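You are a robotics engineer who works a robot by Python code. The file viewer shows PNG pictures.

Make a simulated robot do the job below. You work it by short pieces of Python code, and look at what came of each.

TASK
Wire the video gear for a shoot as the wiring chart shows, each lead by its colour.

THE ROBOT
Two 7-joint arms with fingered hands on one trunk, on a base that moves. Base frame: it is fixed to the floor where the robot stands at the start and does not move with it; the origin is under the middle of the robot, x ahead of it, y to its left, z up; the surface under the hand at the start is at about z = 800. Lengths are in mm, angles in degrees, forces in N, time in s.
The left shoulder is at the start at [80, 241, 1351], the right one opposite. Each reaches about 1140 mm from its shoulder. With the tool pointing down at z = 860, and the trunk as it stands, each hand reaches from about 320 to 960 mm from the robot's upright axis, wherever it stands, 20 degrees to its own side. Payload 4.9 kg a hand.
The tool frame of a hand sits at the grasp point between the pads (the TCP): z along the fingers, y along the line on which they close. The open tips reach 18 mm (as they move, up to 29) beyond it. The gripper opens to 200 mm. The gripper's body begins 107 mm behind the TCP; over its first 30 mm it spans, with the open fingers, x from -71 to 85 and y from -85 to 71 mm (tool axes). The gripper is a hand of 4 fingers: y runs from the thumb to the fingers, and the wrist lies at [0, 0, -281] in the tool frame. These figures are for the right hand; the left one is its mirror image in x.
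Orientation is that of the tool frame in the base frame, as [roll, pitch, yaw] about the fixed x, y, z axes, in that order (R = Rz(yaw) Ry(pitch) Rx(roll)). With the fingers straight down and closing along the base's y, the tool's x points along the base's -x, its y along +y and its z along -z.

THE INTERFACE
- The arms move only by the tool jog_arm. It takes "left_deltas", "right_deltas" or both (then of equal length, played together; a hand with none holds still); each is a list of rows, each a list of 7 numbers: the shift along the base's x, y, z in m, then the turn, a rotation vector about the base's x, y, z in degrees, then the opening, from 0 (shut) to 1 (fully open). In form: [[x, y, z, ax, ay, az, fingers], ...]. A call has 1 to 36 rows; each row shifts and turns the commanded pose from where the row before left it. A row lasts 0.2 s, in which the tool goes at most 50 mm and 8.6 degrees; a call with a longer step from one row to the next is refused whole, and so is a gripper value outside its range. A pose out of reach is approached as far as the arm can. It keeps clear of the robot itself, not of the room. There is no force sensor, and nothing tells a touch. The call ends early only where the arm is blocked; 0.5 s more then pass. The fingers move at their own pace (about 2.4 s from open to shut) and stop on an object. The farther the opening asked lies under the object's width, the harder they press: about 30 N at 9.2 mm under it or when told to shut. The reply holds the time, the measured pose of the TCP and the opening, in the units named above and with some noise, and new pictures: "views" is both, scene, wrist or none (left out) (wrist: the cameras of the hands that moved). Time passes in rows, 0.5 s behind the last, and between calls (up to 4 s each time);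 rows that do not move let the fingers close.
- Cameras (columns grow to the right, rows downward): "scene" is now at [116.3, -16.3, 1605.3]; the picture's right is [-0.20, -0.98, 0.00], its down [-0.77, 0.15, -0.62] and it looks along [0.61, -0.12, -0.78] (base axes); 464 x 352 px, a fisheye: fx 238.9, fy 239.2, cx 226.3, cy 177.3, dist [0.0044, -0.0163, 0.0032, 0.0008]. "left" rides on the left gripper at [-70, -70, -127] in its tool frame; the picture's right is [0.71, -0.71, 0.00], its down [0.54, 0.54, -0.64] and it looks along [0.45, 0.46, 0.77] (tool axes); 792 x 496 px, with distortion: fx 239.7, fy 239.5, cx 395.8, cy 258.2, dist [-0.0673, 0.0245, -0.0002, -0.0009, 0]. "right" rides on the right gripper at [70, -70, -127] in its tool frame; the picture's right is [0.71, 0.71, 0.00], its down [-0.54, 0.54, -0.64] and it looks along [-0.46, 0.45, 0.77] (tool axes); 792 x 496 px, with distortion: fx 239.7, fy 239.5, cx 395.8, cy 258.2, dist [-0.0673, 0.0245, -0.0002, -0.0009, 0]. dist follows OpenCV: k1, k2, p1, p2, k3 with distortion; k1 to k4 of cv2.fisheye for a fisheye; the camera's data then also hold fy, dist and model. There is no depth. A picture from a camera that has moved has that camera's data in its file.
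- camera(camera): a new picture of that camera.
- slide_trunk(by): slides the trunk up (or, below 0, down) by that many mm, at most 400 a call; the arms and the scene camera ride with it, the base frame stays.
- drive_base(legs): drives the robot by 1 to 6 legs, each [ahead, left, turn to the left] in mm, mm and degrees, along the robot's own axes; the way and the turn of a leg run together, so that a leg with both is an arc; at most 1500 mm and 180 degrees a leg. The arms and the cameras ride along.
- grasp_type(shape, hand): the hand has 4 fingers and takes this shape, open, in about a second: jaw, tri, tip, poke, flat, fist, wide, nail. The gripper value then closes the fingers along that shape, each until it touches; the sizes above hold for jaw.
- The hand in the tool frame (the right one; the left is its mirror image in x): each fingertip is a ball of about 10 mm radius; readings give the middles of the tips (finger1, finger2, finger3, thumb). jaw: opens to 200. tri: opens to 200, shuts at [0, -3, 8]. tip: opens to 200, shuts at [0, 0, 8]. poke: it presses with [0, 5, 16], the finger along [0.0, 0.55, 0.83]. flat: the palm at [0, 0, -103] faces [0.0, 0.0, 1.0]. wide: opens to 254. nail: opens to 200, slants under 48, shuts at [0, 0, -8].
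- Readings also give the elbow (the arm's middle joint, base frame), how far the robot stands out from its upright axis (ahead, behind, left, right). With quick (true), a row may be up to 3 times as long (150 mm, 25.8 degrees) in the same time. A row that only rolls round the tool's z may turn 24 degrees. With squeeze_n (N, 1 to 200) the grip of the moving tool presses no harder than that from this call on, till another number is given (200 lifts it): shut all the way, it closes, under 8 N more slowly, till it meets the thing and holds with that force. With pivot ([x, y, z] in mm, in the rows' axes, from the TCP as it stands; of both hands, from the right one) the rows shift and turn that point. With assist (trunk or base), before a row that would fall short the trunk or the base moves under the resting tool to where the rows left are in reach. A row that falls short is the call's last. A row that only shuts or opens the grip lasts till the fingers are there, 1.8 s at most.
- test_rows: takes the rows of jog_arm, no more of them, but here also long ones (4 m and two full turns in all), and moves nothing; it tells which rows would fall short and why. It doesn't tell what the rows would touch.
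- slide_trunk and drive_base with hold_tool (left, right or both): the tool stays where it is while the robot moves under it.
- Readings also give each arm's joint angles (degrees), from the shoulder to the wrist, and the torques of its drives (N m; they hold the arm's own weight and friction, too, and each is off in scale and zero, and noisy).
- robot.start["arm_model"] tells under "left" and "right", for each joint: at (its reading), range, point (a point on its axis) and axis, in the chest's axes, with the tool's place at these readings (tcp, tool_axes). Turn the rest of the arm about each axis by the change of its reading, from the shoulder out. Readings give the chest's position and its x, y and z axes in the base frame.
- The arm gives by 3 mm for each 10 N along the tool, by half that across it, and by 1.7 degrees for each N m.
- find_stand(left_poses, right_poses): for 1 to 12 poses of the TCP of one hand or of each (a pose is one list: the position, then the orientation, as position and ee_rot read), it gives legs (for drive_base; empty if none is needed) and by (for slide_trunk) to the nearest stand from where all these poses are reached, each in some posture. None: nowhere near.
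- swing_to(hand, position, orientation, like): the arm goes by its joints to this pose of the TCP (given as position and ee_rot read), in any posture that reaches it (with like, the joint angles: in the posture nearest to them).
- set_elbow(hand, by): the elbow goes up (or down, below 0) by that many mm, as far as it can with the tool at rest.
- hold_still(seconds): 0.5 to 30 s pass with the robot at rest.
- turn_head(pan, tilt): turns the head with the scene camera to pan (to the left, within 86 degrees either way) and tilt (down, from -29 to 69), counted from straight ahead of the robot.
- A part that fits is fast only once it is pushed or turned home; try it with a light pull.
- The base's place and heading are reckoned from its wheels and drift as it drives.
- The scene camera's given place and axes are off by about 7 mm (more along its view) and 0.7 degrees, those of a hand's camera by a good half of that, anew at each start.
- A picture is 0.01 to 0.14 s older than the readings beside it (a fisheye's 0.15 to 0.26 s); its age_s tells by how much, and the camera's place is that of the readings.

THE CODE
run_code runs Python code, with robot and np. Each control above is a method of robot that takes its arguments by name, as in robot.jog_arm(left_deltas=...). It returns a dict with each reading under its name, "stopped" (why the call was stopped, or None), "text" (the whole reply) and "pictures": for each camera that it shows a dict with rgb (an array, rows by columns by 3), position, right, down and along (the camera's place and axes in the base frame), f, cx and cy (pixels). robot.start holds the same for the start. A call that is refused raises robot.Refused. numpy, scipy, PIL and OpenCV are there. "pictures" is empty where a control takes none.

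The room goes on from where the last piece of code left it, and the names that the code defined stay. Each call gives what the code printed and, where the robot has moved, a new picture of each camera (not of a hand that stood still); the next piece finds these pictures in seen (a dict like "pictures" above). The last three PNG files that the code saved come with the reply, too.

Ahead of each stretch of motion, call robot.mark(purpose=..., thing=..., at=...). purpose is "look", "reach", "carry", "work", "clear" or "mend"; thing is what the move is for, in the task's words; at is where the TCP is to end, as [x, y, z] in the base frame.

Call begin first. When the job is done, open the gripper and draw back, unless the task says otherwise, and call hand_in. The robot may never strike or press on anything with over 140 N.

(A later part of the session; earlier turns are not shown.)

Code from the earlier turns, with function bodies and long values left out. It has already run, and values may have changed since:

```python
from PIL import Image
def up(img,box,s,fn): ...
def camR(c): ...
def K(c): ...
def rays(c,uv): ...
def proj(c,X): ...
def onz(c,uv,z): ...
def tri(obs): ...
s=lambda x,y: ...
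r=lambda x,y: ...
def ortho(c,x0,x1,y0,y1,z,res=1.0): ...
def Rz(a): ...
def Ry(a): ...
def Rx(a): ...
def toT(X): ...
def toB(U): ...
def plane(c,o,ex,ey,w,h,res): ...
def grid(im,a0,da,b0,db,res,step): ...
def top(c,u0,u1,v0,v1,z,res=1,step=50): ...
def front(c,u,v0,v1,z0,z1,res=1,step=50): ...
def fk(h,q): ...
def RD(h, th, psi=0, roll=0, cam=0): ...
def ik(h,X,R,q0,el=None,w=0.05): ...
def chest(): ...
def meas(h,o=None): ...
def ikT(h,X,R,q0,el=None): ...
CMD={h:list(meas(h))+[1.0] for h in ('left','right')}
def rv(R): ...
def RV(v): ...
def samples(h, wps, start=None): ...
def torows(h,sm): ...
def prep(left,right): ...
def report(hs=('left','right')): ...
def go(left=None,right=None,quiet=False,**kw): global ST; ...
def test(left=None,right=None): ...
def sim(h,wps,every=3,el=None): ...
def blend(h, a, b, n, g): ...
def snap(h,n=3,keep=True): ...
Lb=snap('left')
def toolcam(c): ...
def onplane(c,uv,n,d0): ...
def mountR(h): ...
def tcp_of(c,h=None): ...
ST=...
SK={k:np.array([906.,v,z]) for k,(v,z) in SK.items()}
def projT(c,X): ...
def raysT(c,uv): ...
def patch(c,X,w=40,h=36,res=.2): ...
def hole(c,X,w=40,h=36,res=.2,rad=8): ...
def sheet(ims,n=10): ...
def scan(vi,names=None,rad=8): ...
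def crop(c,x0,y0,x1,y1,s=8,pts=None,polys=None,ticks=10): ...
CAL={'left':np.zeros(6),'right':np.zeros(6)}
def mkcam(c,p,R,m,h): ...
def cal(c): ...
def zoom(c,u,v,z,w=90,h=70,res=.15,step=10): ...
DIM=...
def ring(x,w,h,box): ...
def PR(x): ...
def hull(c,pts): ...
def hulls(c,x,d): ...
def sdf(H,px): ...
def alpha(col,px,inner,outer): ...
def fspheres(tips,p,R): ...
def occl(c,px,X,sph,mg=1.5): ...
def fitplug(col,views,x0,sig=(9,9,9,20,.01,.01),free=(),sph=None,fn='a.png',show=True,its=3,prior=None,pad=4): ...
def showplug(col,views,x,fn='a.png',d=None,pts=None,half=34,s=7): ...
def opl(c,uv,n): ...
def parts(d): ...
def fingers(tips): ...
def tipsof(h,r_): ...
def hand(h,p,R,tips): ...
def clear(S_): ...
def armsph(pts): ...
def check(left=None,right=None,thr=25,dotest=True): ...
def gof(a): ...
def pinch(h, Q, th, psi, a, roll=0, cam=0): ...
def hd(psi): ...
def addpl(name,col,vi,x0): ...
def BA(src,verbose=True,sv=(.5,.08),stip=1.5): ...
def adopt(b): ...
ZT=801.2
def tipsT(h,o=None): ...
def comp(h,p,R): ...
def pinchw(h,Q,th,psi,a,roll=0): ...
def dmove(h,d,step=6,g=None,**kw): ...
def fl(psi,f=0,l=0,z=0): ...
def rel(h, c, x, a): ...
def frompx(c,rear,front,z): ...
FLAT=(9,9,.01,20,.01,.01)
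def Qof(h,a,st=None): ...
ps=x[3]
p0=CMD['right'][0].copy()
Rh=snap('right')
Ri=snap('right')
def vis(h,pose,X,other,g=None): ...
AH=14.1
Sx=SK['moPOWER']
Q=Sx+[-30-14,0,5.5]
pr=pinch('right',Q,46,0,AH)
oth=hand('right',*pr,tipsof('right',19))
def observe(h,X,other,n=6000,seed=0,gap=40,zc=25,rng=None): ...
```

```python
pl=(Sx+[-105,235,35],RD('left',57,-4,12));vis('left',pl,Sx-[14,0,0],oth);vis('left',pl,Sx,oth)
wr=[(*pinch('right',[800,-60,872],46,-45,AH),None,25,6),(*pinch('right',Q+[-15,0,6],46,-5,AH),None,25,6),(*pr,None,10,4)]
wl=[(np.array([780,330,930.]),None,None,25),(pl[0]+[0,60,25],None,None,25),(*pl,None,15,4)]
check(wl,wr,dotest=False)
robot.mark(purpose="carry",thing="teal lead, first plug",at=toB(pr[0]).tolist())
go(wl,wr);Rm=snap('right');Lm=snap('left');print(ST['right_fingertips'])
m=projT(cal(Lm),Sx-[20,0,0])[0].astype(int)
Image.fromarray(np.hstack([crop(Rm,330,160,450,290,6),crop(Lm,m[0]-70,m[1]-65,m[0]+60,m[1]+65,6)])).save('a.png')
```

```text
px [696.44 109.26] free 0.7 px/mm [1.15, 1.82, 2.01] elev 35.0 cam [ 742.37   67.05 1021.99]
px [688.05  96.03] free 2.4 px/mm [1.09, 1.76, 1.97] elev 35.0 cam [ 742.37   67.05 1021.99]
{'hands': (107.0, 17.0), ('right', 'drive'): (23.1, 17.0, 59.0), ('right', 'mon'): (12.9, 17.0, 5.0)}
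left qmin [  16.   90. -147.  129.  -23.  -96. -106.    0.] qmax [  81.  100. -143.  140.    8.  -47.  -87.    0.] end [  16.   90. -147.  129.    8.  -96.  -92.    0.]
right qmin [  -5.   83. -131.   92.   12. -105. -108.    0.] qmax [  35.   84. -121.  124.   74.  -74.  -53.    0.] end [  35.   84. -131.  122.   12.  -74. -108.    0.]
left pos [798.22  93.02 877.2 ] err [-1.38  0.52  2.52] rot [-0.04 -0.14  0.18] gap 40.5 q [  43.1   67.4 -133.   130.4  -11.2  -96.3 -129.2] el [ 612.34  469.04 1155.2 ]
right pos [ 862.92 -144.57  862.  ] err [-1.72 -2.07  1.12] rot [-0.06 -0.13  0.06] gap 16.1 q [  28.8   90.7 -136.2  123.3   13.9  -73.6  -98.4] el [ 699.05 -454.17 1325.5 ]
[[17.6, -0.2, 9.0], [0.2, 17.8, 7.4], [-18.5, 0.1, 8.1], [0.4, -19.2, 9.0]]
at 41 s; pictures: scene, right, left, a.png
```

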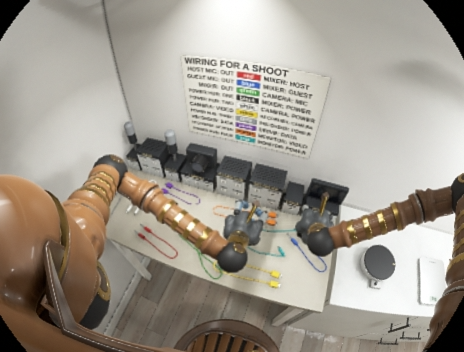

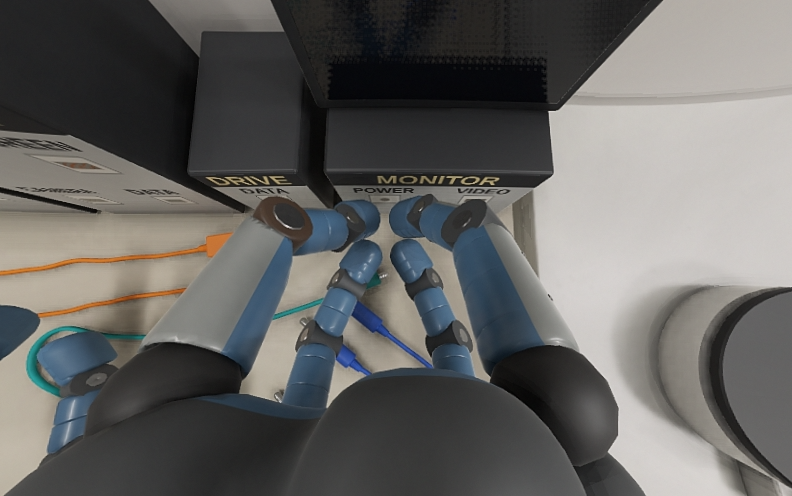

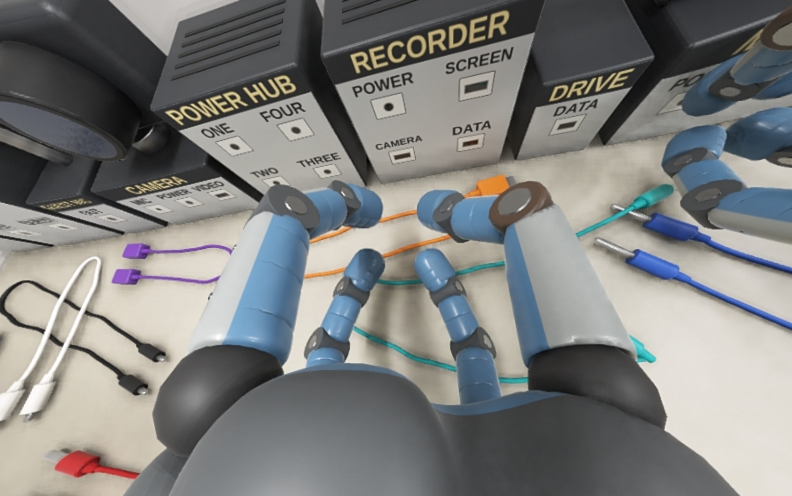

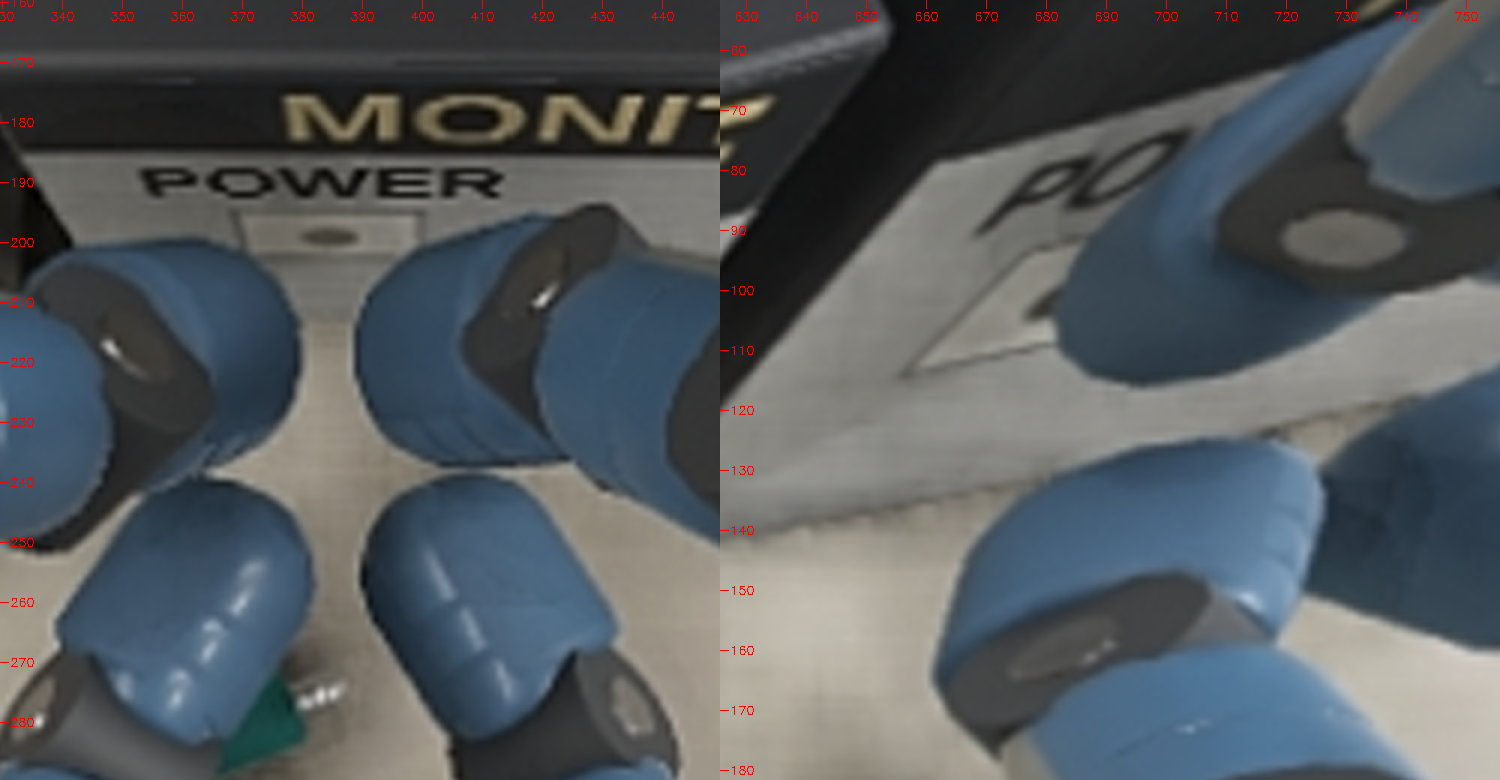

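```python
x=fitplug('teal',[Lm],frompx(Lm,(640,202),(668,190),ZT+5.5),sig=FLAT,fn='b.png');print(x)
Image.fromarray(np.vstack([top(cal(Lm),640,920,-280,320,ZT+4,.5,20),top(cal(Rm),640,920,-280,320,ZT+4,.5,20)])).save('a.png')
Q=x[:3]-hd(x[3])*(13.85-4.5);Q[2]=811
for th in (44,46):
    p,R=pinch('right',Q,th,x[3],18.3);print({k:(round(v[0],1),v[1]) for k,v in clear(hand('right',p,R,tipsof('right',26))).items() if v[0]<20})
```

```text
[ 838.88 -121.42  806.7   -67.38   -0.      0.  ]
{'table': (np.float64(-0.7), 18), 'drive': (np.float64(13.4), 66), 'mon': (np.float64(8.7), 66)}
{'table': (np.float64(-1.3), 23), 'drive': (np.float64(13.0), 66), 'mon': (np.float64(10.1), 66)}
at 41 s; pictures: b.png, a.png
```

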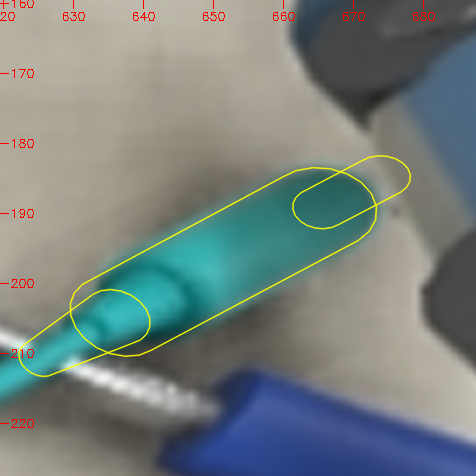

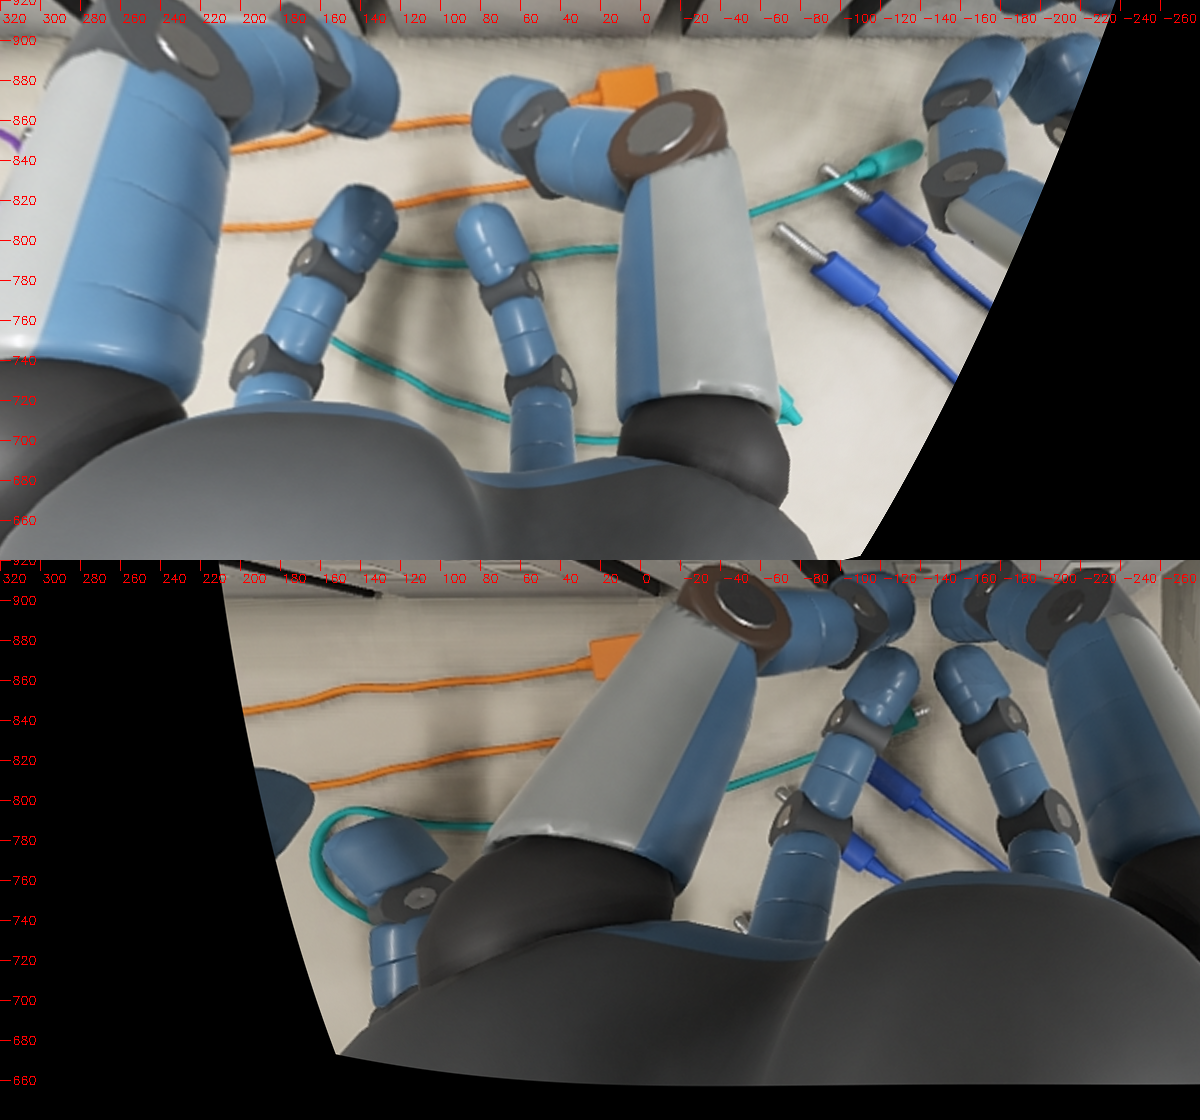

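```python
Rn=snap('right',2,False);Ln=snap('left',2,False);Sn=snap('scene',3,False)
Image.fromarray(np.hstack([crop(Ln,560,290,700,420,4,ticks=20),crop(Rn,220,330,360,460,4,ticks=20),crop(Sn,220,205,332,309,5,ticks=20)])).save('a.png')
```

```text
at 41 s; pictures: a.png
```

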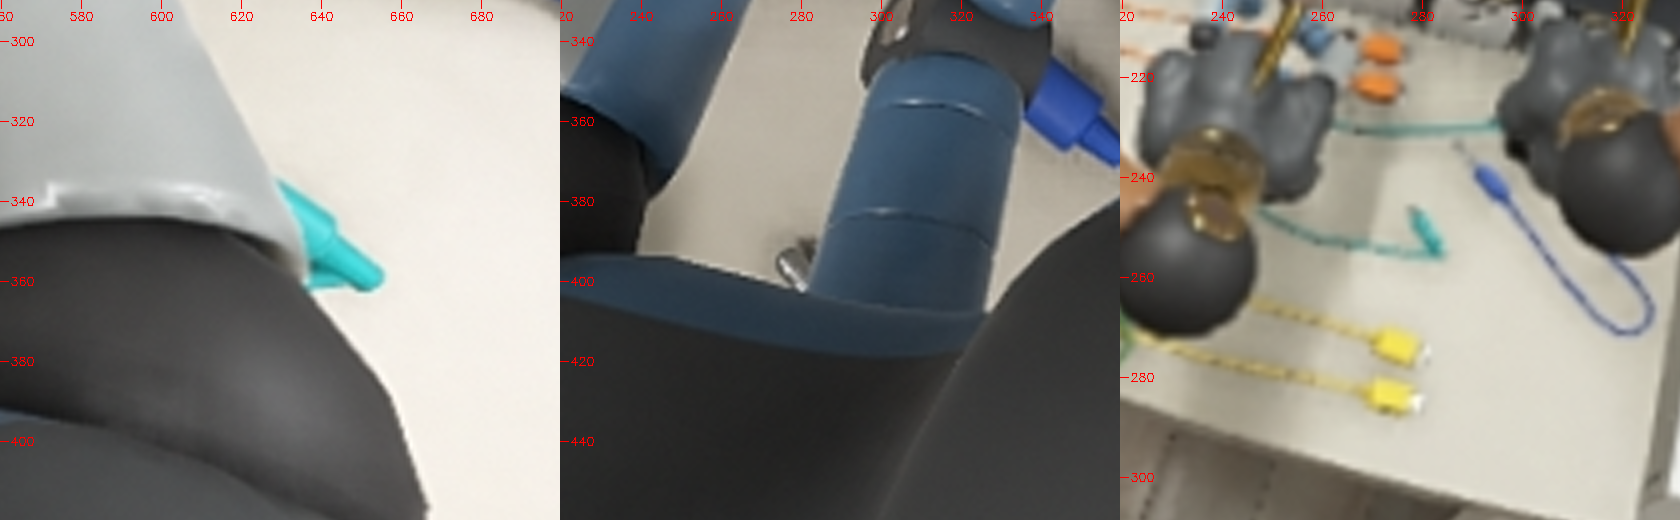

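```python
def prof(c,y,x0=370,x1=402): 
    a=c['rgb'][y-1:y+2,x0:x1].astype(float).mean(0);return np.round(a[:,1]-a[:,2]).astype(int)
for c in (Rh,Ri,Rm): print(prof(c,255))
for c in (Rh,Ri):
    a=c['rgb'][215:285,384:388].astype(float).mean(1);print(np.round(a[:,1]-a[:,0]).astype(int))
Image.fromarray(np.hstack([crop(c,362,208,410,284,11) for c in (Rh,Ri,Rm)])).save('a.png')
```

```text
[-17 -17 -17 -17 -17 -16 -15 -14 -13 -10  -6  -2   1   1   2   1   1   1   1   0  -3  -7 -11 -13 -14 -15 -16 -16 -16 -17 -17 -17]
[-15 -15 -15 -15 -14 -14 -15 -14 -14 -12  -9  -5  -1   0   1   0   0   0   0  -1  -4  -8 -12 -13 -14 -15 -16 -16 -16 -16 -16 -16]
[-18 -16 -17 -18 -21 -23 -24 -24 -24 -23 -20 -12  -1   8  12  12  13  13  12   8   0  -7 -10 -11 -13 -13 -16 -17 -19 -20 -20 -19]
[-4 -3 -3 -3 -3 -3 -2 -2  2 16 38 58 67 69 70 70 72 73 74 74 75 74 76 77 78 76 74 72 70 68 65 64 62 60 57 56 54 56 57 59 60 60 59 59 59 61 64 63 60 58 57 57 58
 58 58 58 58 59 59 59 60 58 54 49 47 48 48 48 48 48]
[-4 -3 -2 -2 -2 -2 -2 -2  0  9 27 47 59 63 64 64 64 64 65 65 64 64 64 67 68 67 66 63 60 58 56 54 51 49 47 44 44 44 45 46 45 45 44 44 44 46 49 53 54 52 51 49 50
 50 50 50 51 52 53 54 54 52 47 41 36 34 32 32 34 35]
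at 41 s; pictures: a.png
```

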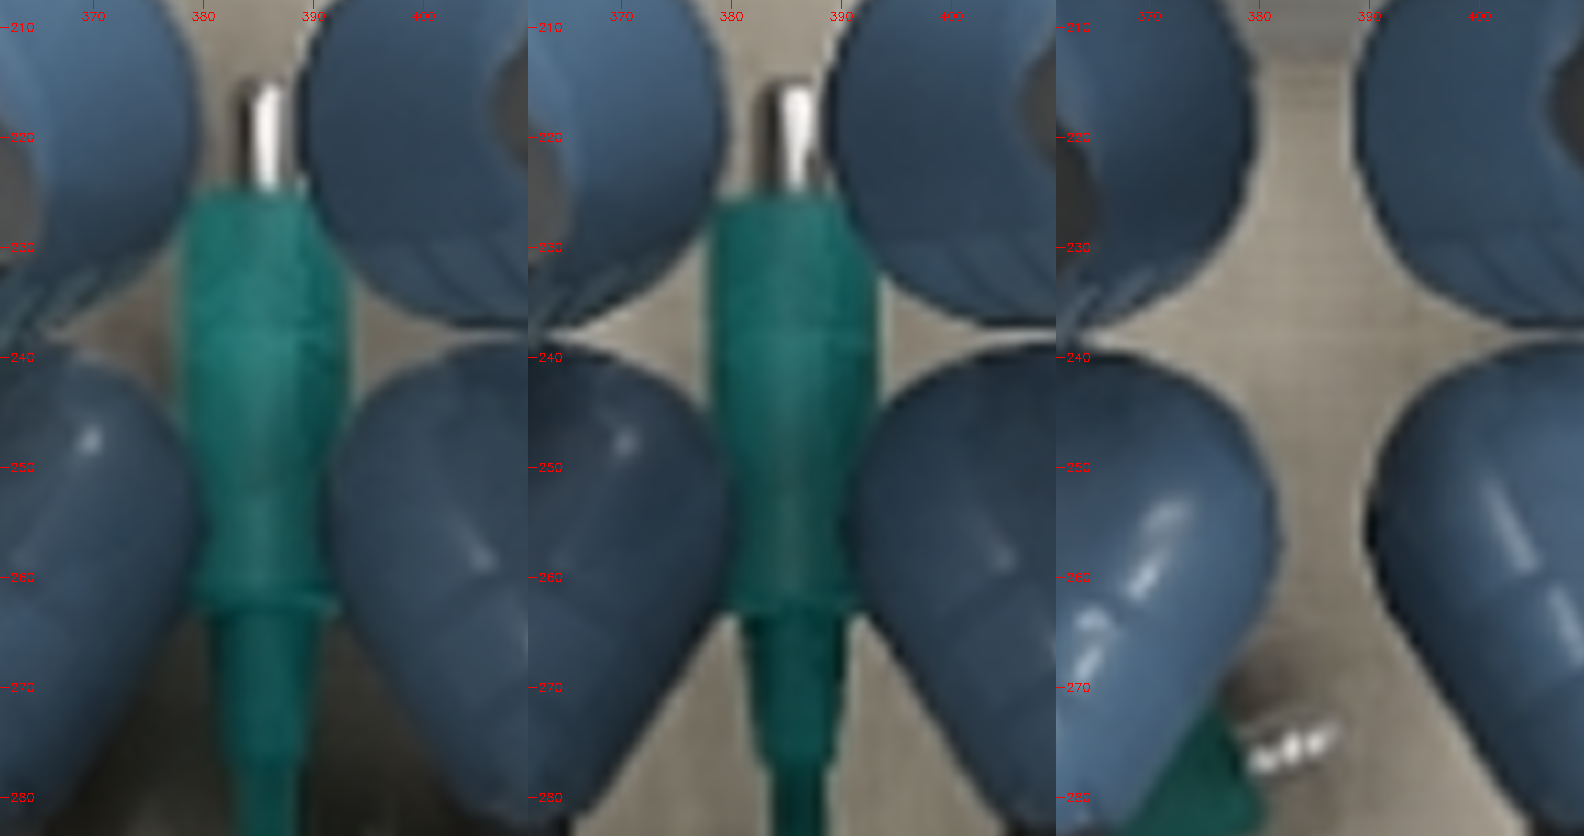

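```python
pr_=pinch('right',[722,-45,850],42,-25,18.3)
wr=[(CMD['right'][0]+[-40,10,10],None,gof(18.3),25),(*pr_,None,40)]
wl=[(np.array([790,300,930.]),RD('left',55,0,0),None,45)]
check(wl,wr,dotest=False)
robot.mark(purpose="mend",thing="teal lead, first plug",at=toB(pr_[0]).tolist())
go(wl,wr);Ro=snap('right');Lo=snap('left')
Image.fromarray(top(cal(Ro),640,880,-200,100,ZT+5,.3,20)).save('a.png')
```

```text
{'hands': (146.2, 0.0)}
left qmin [  53.   68. -134.  133.  -14.  -90. -152.    0.] qmax [  93.   68. -128.  139.   -5.  -60. -132.    0.] end [  93.   68. -128.  139.   -5.  -60. -152.    0.]
right qmin [   2.   90. -136.  123.   14.  -95.  -98.    0.] qmax [  28.   90. -132.  128.   47.  -76.  -66.    0.] end [   2.   90. -132.  123.   47.  -95.  -66.    0.]
left pos [788.92 299.79 931.1 ] err [-1.08 -0.21  1.1 ] rot [ 0.04 -0.14 -0.23] gap 40.5 q [  73.2   89.2 -138.8  140.1  -13.9  -65.6 -116.7] el [ 454.36  636.82 1313.7 ]
right pos [731.25 -48.8  867.9 ] err [ 1.78 -0.31 -0.29] rot [ 0.04 -0.01  0.09] gap 29.8 q [  14.4   72.7 -120.4  123.7   32.1 -110.   -83.9] el [ 710.7  -334.97 1197.3 ]
at 42 s; pictures: scene, right, left, a.png
```

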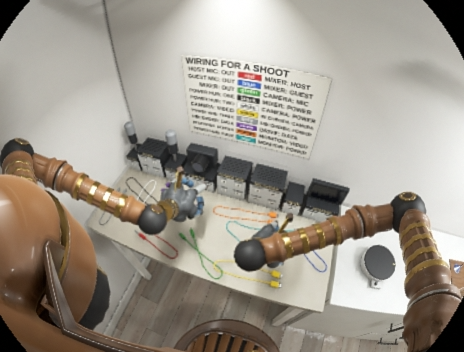

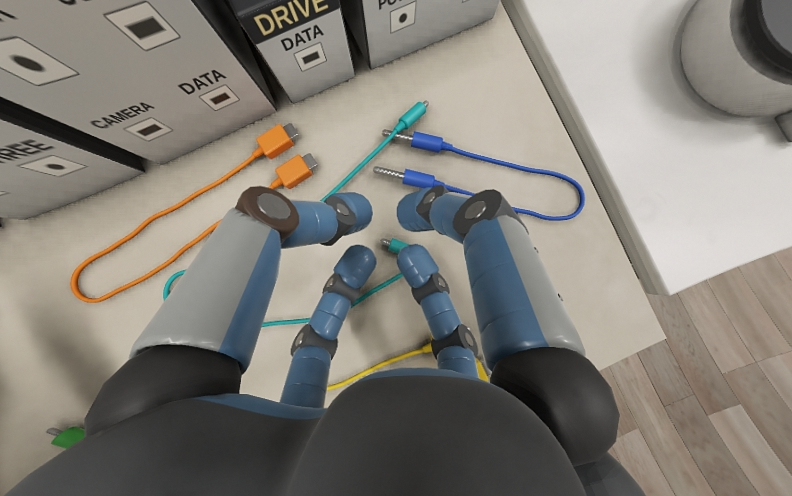

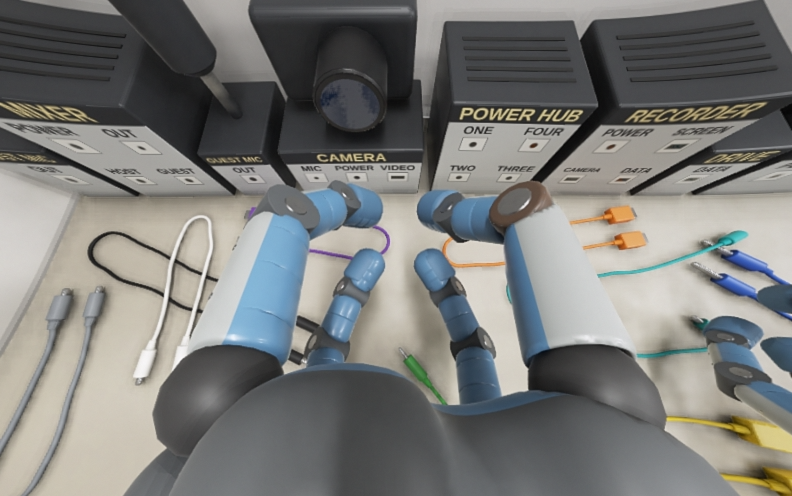

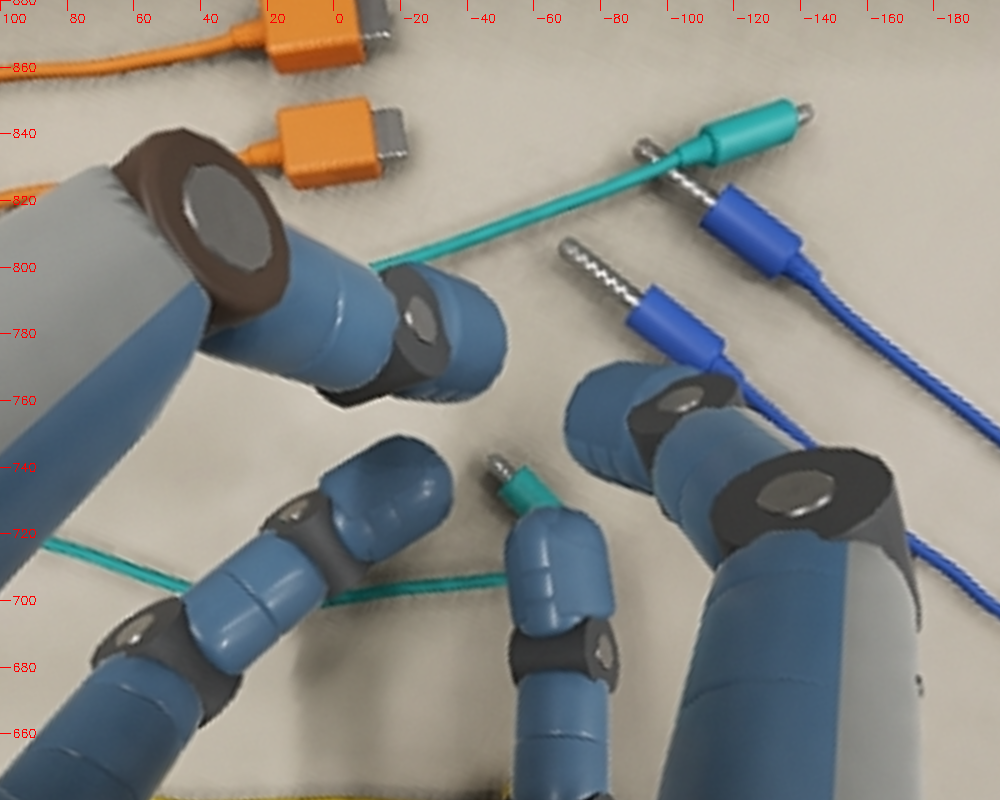

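```python
ps=-87
wr=[(*pinch('right',[704.5,-30,828],42,ps,18.3),None,30),(*pinch('right',[704.5,-30,810.5],42,ps,18.3),None,8),(*pinch('right',[707.5,-90,810.5],42,ps,18.3),None,8)]
wl=[(np.array([790,420,930.]),None,None,30)]
check(wl,wr,dotest=False,thr=15)
go(wl,wr);Rp=snap('right')
Image.fromarray(crop(Rp,320,170,460,320,6)).save('a.png')
```

```text
{'hands': (163.4, 10.0), ('right', 'table'): (-1.1, 18.0, 18.0)}
left qmin [  78.   89. -137.  133.  -14.  -60. -128.    0.] qmax [  92.   89. -133.  138.  -12.  -43. -119.    0.] end [  92.   89. -133.  133.  -12.  -43. -128.    0.]
right qmin [   1.   71. -119.   92.   38. -115.  -78.    0.] qmax [  12.   72. -111.  120.   73. -111.  -40.    0.] end [   9.   72. -115.   99.   70. -112.  -40.    0.]
left pos [789.41 417.56 933.2 ] err [-0.59 -2.44  3.2 ] rot [ 0.04 -0.14 -0.13] gap 40.5 q [  87.    95.  -137.9  134.1  -18.5  -45.5 -116. ] el [ 351.42  662.38 1357.4 ]
right pos [709.83 -98.68 829.9 ] err [ 1.89 -0.45  1.21] rot [-0.19 -0.07  0.18] gap 29.8 q [   4.5   80.4 -122.5   99.8   79.2 -102.1  -36.8] el [ 732.5  -265.28 1255.4 ]
at 47 s; pictures: scene, right, left, a.png
```

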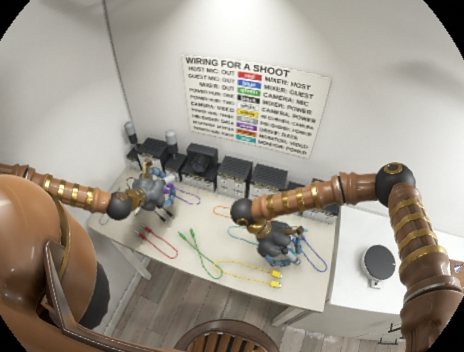

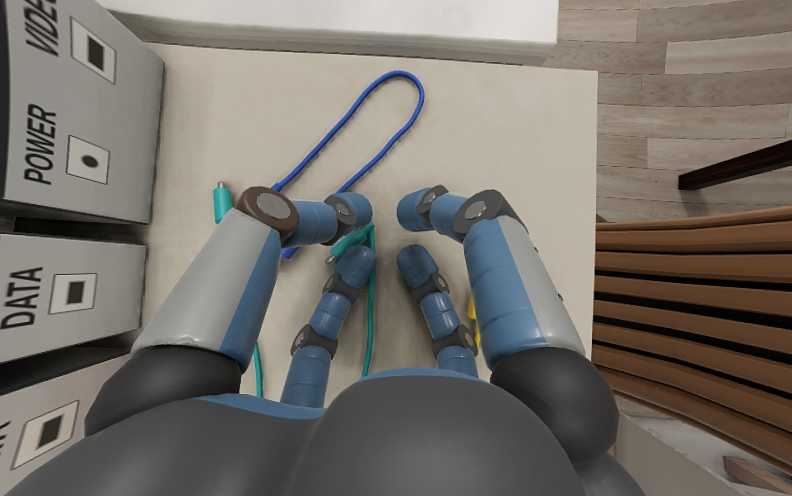

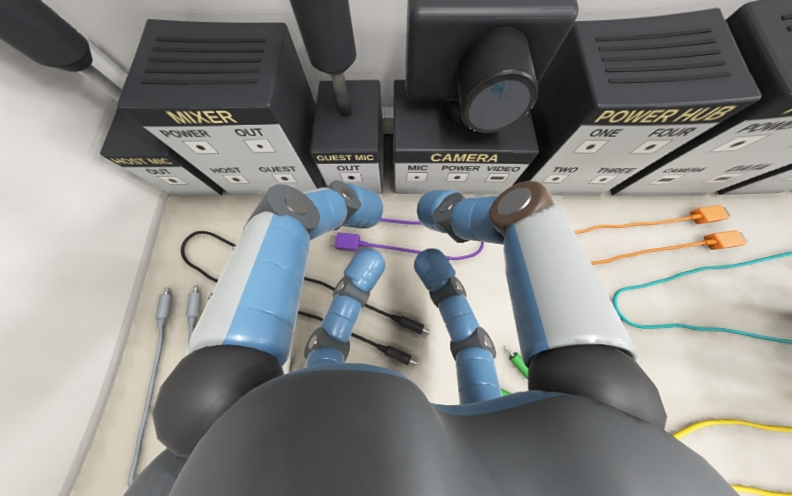

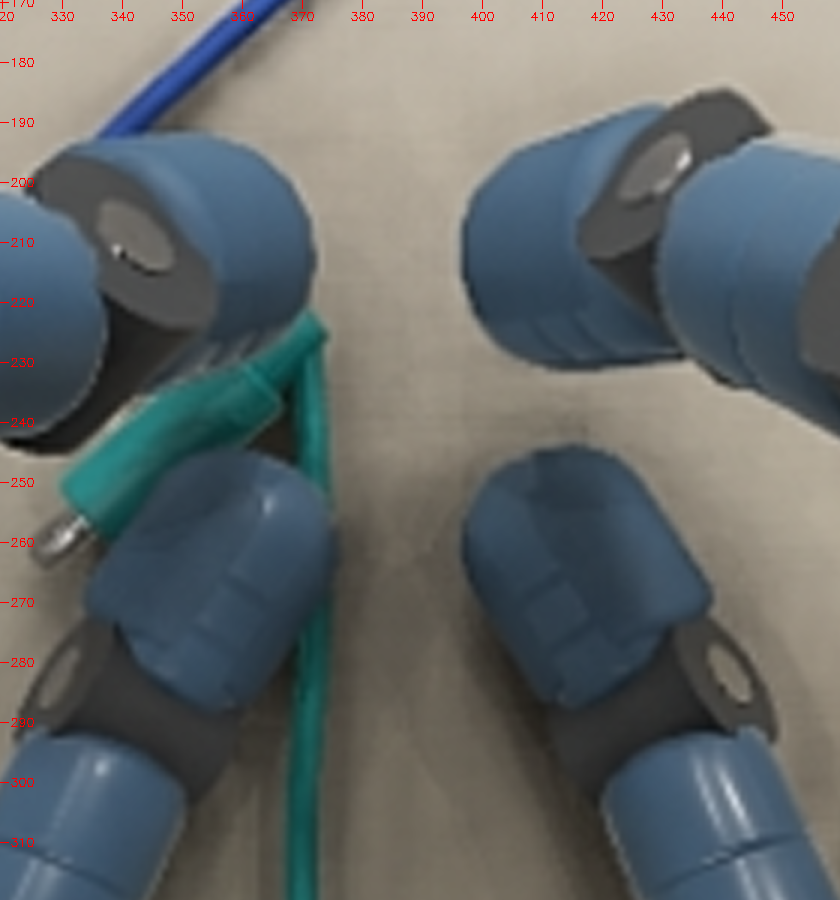

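```python
def ballpose(h,B,side,th,psi,a,roll):
    # pose with the lower fingertip on that side (+1 left, -1 right) at B
    return pinch(h,np.array(B)-Rz(psi)@Rx(roll)@[0,side*a,0],th,psi,a,roll)
Q0=Qof('right',18.3);pv=Q0+fl(ps,25,10.4);wr=[]
def arc(al,off=15): 
    a=np.radians(al);return pv+fl(ps,37*np.cos(a)-off*np.sin(a),37*np.sin(a)+off*np.cos(a),1)
wr=[(*ballpose('right',arc(132,19),1,33,ps,18.3,-18),None,8,6)]+[(*ballpose('right',arc(al)+fl(ps,(129-al)*.05,0),1,33,ps,18.3,-18),None,10) for al in (120,105,90,75,60,45,30,15)]
wr+=[(*pinch('right',pv+fl(ps,14,6,32),42,ps,18.3),None,20,6)]
check(None,wr,dotest=False,thr=15)
go(None,wr);Rp=snap('right')
Image.fromarray(crop(Rp,320,170,460,320,6)).save('a.png')
```

```text
{('right', 'table'): (-1.1, 0.0, 36.0), 'hands': (228.1, 0.0)}
right qmin [   6.   80. -121.   90.   76. -107.  -62.    0.] qmax [  17.   80. -118.  104.   90.  -98.  -40.    0.] end [  12.   80. -119.  104.   76. -107.  -40.    0.]
right pos [ 727.04 -136.98  861.9 ] err [ 0.69 -0.66  1.21] rot [-0.12 -0.02 -0.06] gap 29.8 q [   9.8   83.7 -122.2  104.    78.9 -102.6  -38.8] el [ 734.94 -307.53 1283.3 ]
at 53 s; pictures: scene, right, a.png
```

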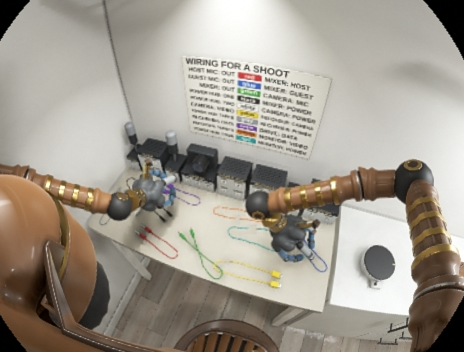

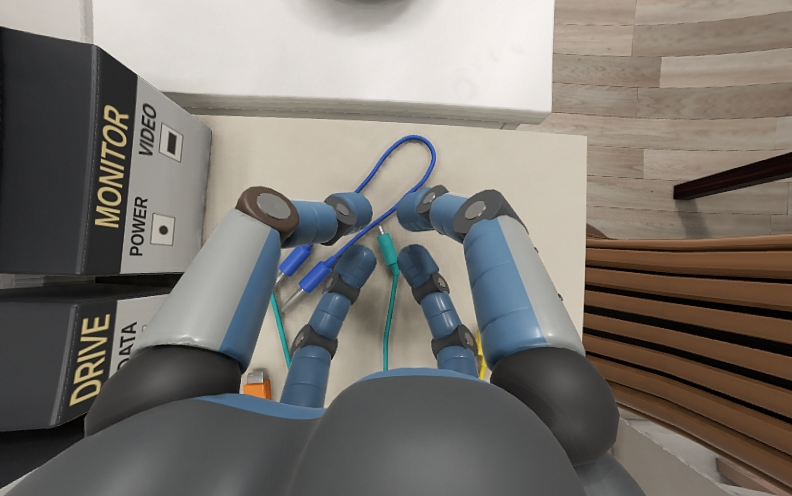

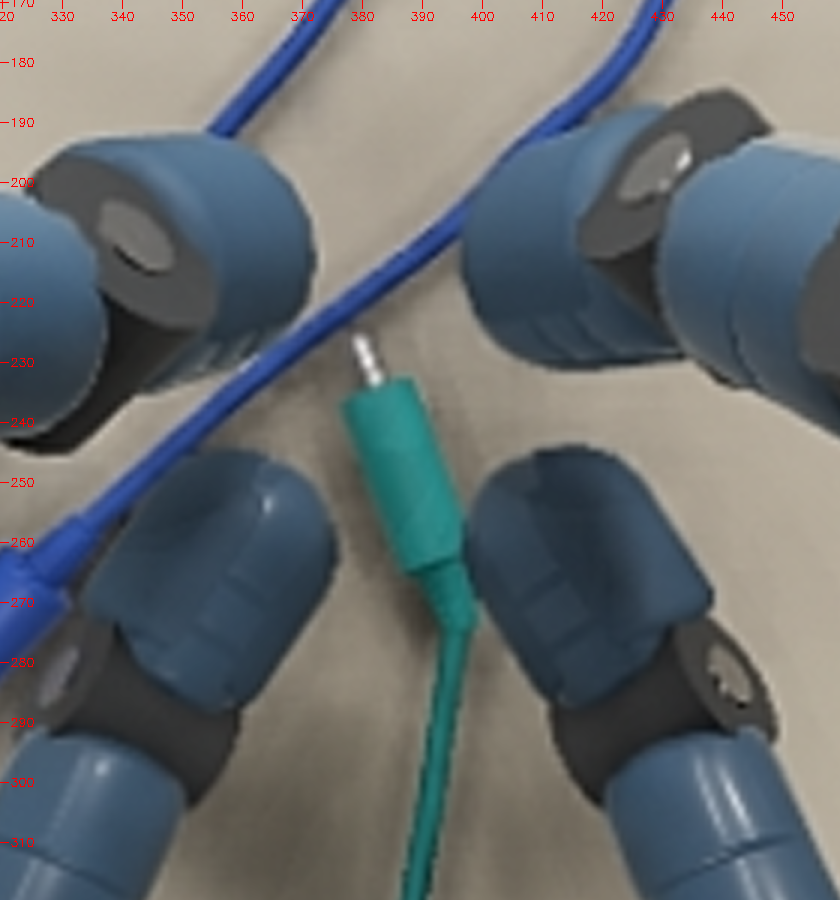

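```python
x=fitplug('teal',[Rp],frompx(Rp,(392,264),(383,235),ZT+5.5),sig=FLAT,show=False);e=rel('right',Rp,x,18.3);print(x,e)
ps=x[3];Q=Qof('right',18.3)+fl(ps,e[0]+4.5,e[1]);Q[2]=809.5
p,R=pinch('right',Q,42,ps,18.3)
robot.mark(purpose="reach",thing="teal lead, first plug",at=toB(p).tolist())
go(None,[(p+[0,0,12],R,None,12),(p,None,None,6)])
Rk=snap('right');x=fitplug('teal',[Rk],x,sig=FLAT,show=False);e=rel('right',Rk,x,18.3);print(x,e)
ims=[crop(Rk,345,200,425,290,6,polys=hulls(cal(Rk),x,DIM['dc']))]
assert abs(e[1])<2.5 and abs(e[0]+4.5)<3
p0=CMD['right'][0]+fl(ps,e[0]+4.7,e[1])
go(None,[(p0+[0,0,-1],None,None),(p0+[0,0,-4.5],None,None),(p0+[0,0,-7],None,11/200),(None,None,None)]);print(tipsT('right')[1:3],ST['right_fingertips'],ST['right_joint torques'])
Rh=snap('right')
robot.mark(purpose="carry",thing="teal lead, first plug",at=toB(SK['moPOWER']-[20,0,-18]).tolist())
dmove('right',[0,0,30],8);print(ST['right_fingertips'])
Ri=snap('right');ST=robot.hold_still(seconds=4);Ri2=snap('right');print(ST['right_fingertips'])
Image.fromarray(np.hstack([crop(c,362,208,410,284,11) for c in (Rh,Ri,Ri2)])).save('b.png');Image.fromarray(ims[0]).save('a.png')
```

```text
[ 726.85 -137.75  806.7   -67.08   -0.      0.  ] [ -5.5   -3.28 -36.99]
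right pos [ 725.94 -136.7   827.8 ] err [ 0.22 -0.66  0.11] rot [-0.41  0.02 -0.03] gap 29.8 q [   7.4   83.5 -128.9  109.9   66.3  -99.   -46.5] el [ 731.56 -293.12 1277.5 ]
[ 726.08 -138.2   806.7   -66.94   -0.      0.  ] [-4.29 -0.43 -2.86]
right pos [ 726.06 -135.93  821.4 ] err [0.57 0.65 0.71] rot [-0.28  0.04 -0.08] gap 17.2 q [   6.9   83.8 -129.5  109.4   66.6  -98.   -46.3] el [ 735.42 -290.22 1274.2 ]
[[ 713.93 -139.44  811.18]
 [ 736.25 -129.05  811.9 ]] [[11.8, 0.0, 4.4], [3.2, 14.5, 6.6], [-14.3, -2.8, 5.4], [-0.1, -12.7, 6.3]] [1.04, 39.56, 10.48, 2.93, -0.29, -0.71, -0.38]
right pos [ 727.33 -138.44  850.7 ] err [ 1.84 -1.85  0.01] rot [-0.24 -0.08  0.07] gap 11.2 q [   8.1   86.1 -127.6  112.3   68.2  -99.7  -46.4] el [ 737.92 -297.7  1295.8 ]
[[14.7, 0.2, 8.1], [1.2, 17.1, 8.0], [-16.5, -0.3, 8.1], [0.4, -14.5, 8.3]]
[[14.7, 0.2, 8.1], [-0.3, 16.2, 8.3], [-15.8, 0.4, 9.0], [0.4, -14.5, 8.3]]
at 61 s; pictures: scene, right, b.png, a.png
```

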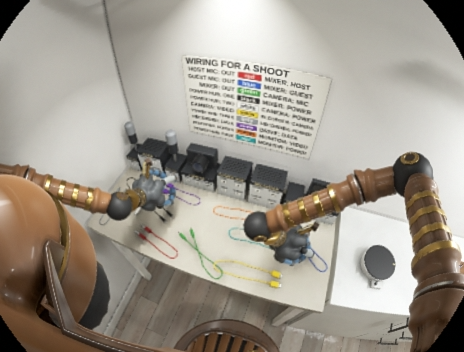

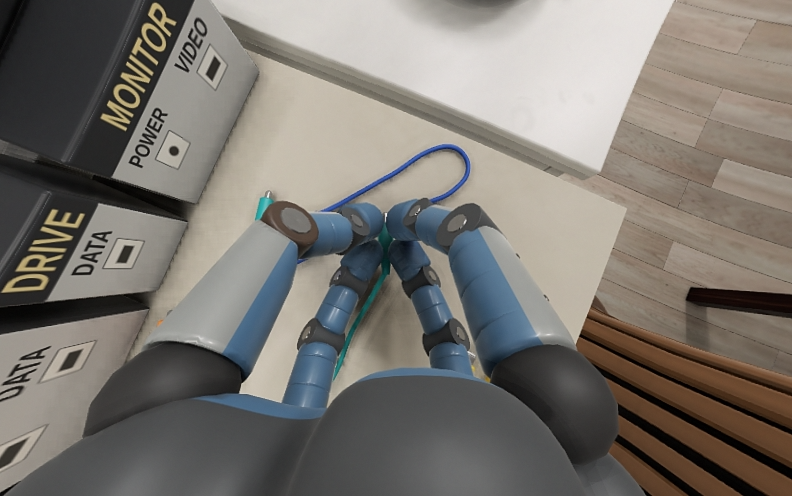

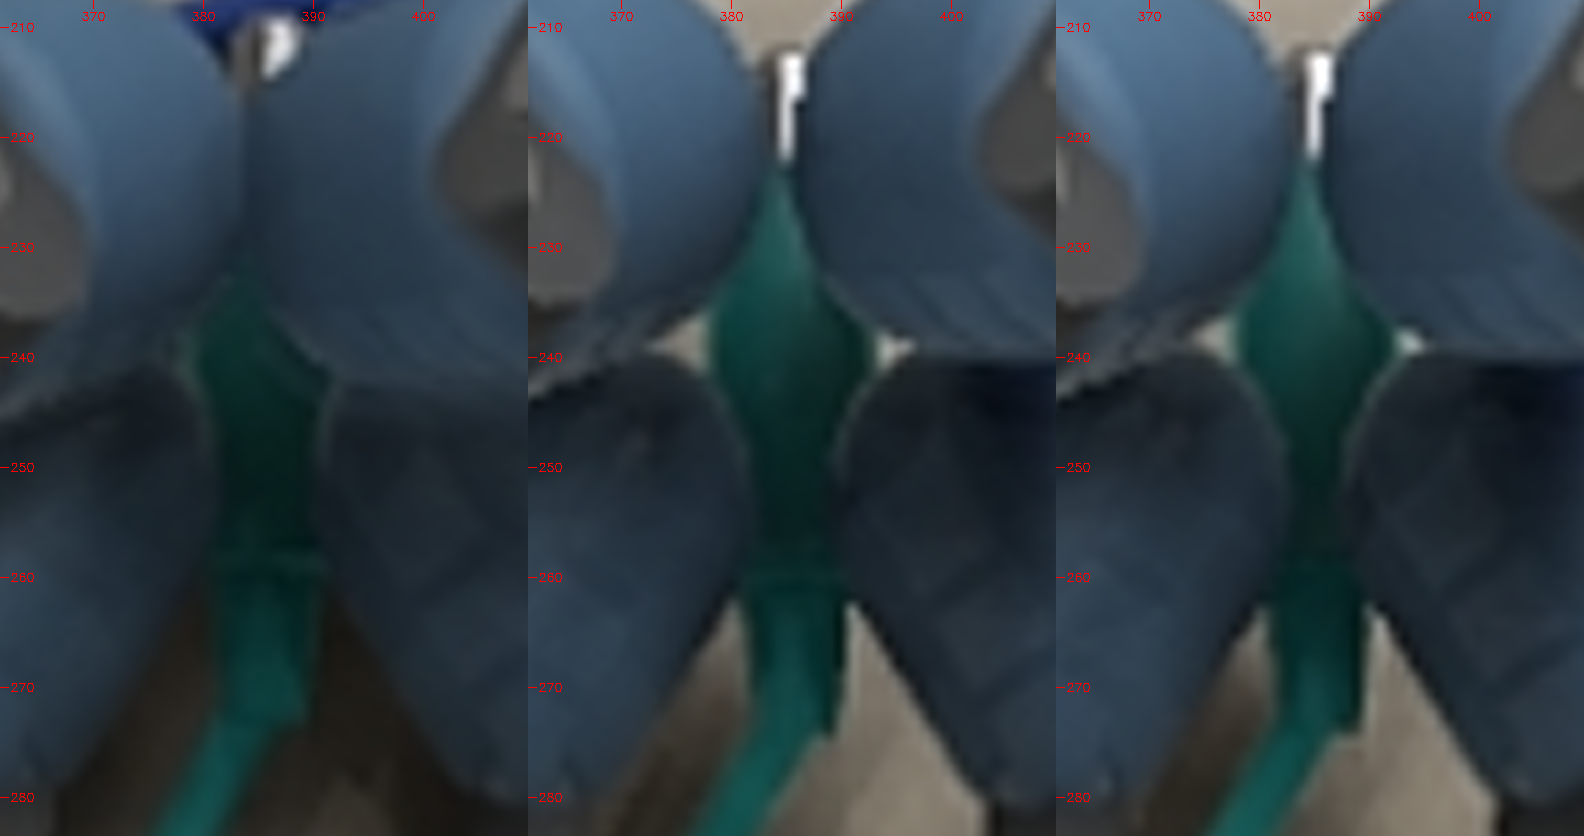

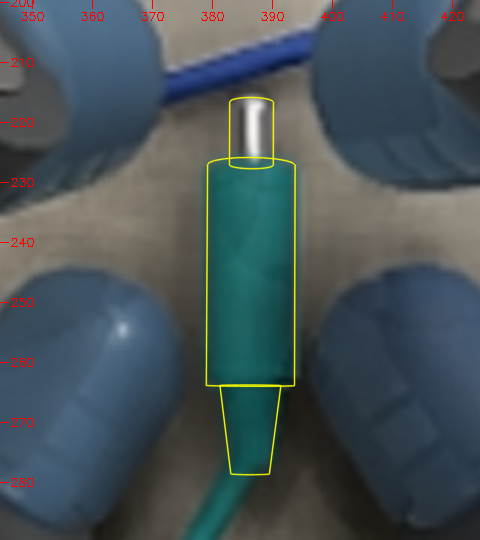

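```python
robot.mark(purpose="mend",thing="teal lead, first plug",at=toB([705,-128,826]).tolist())
Qn=Qof('right',13.5)
wr=[(*pinch('right',[Qn[0]-5,Qn[1]+2,816],42,ps,13.5),None,25),(*pinch('right',[698,-128,814],44,-30,13.5),None,20,8),(*pinch('right',[698,-128,813],44,-30,17.5),gof(17.5))]
go(None,wr);Rk=snap('right')
Image.fromarray(crop(Rk,320,180,460,320,6)).save('a.png')
```

```text
right pos [ 706.62 -131.49  830.6 ] err [ 2.53  0.03 -0.31] rot [-0.09  0.1   0.21] gap 30.9 q [   2.9   89.7 -142.3  127.5   43.3  -94.8  -54.1] el [ 740.   -265.93 1310.2 ]
at 63 s; pictures: scene, right, a.png
```

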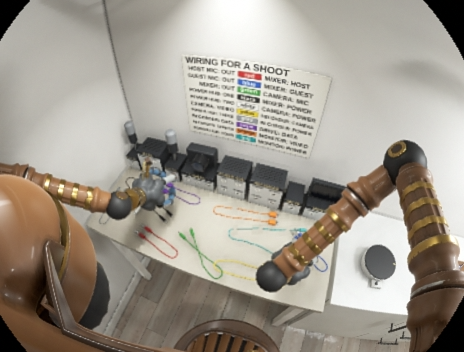

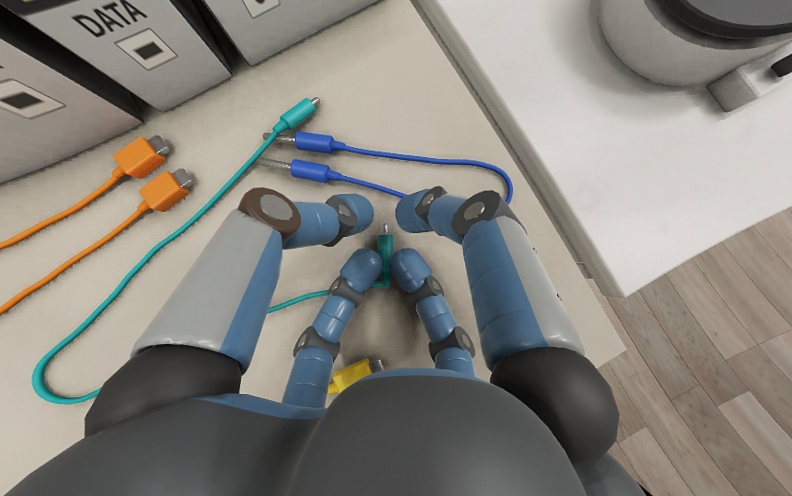

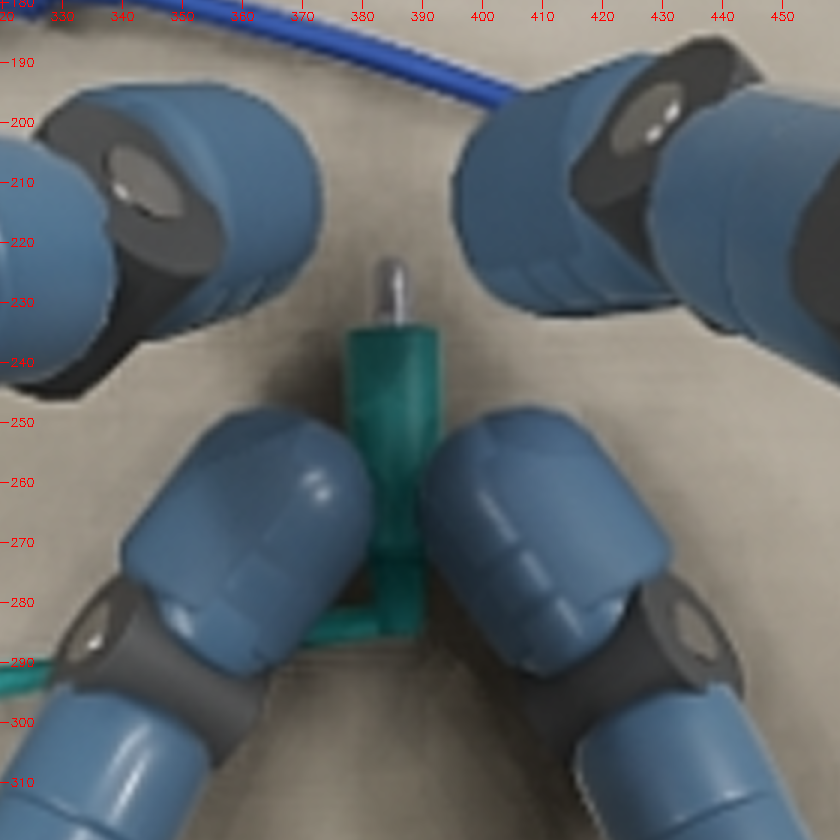

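```python
print(ST['right_fingertips'],tipsT('right')[1:3],ST['right_joint torques'])
def observe(h,Xs,other,n=9000,seed=0,gap=35,zc=22,mg=4,cam=(-110,35),init=None):
    rs=np.random.RandomState(seed);s_=1 if h=='left' else -1;best=(-9,);r_=10+100*CMD[h][2];X=Xs[0]
    H0=hand(h,np.zeros(3),np.eye(3),tipsof(h,r_))
    lo=np.array([-130,90,-10,35,-45,-25.,cam[0]]);hi=np.array([-20,300,90,75,20,25.,cam[1]])
    for i in range(n):
        y=lo+(hi-lo)*rs.rand(7) if i<n/2 or best[0]<-8 else np.clip(best[1]+(hi-lo)*rs.randn(7)*.04,lo,hi)
        if i==0 and init is not None: y=np.array(init,float)
        p=X+y[:3]*[1,s_,1];R=RD(h,y[3],s_*y[4],s_*y[5],s_*y[6]);c=mkcam(Lb,p,R,CAL[h],h);uv=projT(c,np.r_[[X],X+np.eye(3)])
        if not(60<uv[0,0]<732 and 55<uv[0,1]<440): continue
        J=(uv[1:]-uv[0]).T;sc=abs(np.linalg.det(J[:,[0,2]]))**.5
        if sc<=best[0]: continue
        a=np.c_[p+H0[:,:3]@R.T,H0[:,3]];o_=toT(c['position']);fr=[]
        for Y in Xs:
            for S_,k_ in ((a[:-3],5),(other,0)):
                d=(Y-o_)/np.linalg.norm(Y-o_);v=S_[:,:3]-o_;t=v@d;k=(t>20)&(t<np.linalg.norm(Y-o_))
                if k.any(): fr.append((np.sqrt(np.maximum((v**2).sum(1)-t**2,0))-S_[:,3])[k].min()-k_)
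        sc-=.3*max(0,mg-min(fr))
        if sc<=best[0] or min(v[0] for v in clear(a).values())<zc: continue
        if (np.linalg.norm(a[:,None,:3]-other[None,:,:3],axis=2)-a[:,None,3]-other[None,:,3]).min()<gap: continue
        best=(sc,y,p,R,min(fr))
    print(best[0],best[1],best[4]);vis(h,best[2:4],X,other);return best[2],best[3]
def atpin(h,E,pit,th,a=14,reach=30.2,drop=5.5,psi=0,roll=0):
    # hand pose for the pin's end at E with the plug's nose up by pit
    return pinch(h,np.array(E)-Rz(psi)@Rx(roll)@Ry(-pit)@[reach,0,-drop],th,psi,a,roll)
Sx=SK['moPOWER'];oth=hand('right',*atpin('right',Sx-[4,0,0],8,52),tipsof('right',[17,19.8,19.8,17]))
for cam in ((-110,-60),(-20,35)): pl=observe('left',[Sx-[5,0,0],Sx,Sx-[14,0,1]],oth,cam=cam,mg=6)
```

```text
[[24.3, -0.2, 8.3], [-4.1, 22.3, 5.3], [-21.6, 4.8, 5.9], [-0.7, -23.8, 9.0]] [[ 691.73 -137.84  813.86]
 [ 704.39 -116.57  813.37]] [0.09, 36.6, 6.72, 4.65, -0.15, -0.78, -0.25]
1.2280522981296087 [-130.    133.55   17.61   35.    -45.    -25.    -60.  ] 6.565819109071729
px [534.74  95.18] free 8.1 px/mm [1.41, 0.49, 1.1] elev 21.0 cam [837.53 109.35 941.05]
1.0872751680079893 [-71.78 300.    26.82  55.82 -19.92  12.8   -5.  ] 3.587304626585551
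px [730.75  55.01] free 3.6 px/mm [1.25, 1.81, 2.71] elev 29.0 cam [ 770.45  153.34 1015.88]
at 63 s; pictures: none, as the robot has not moved
```

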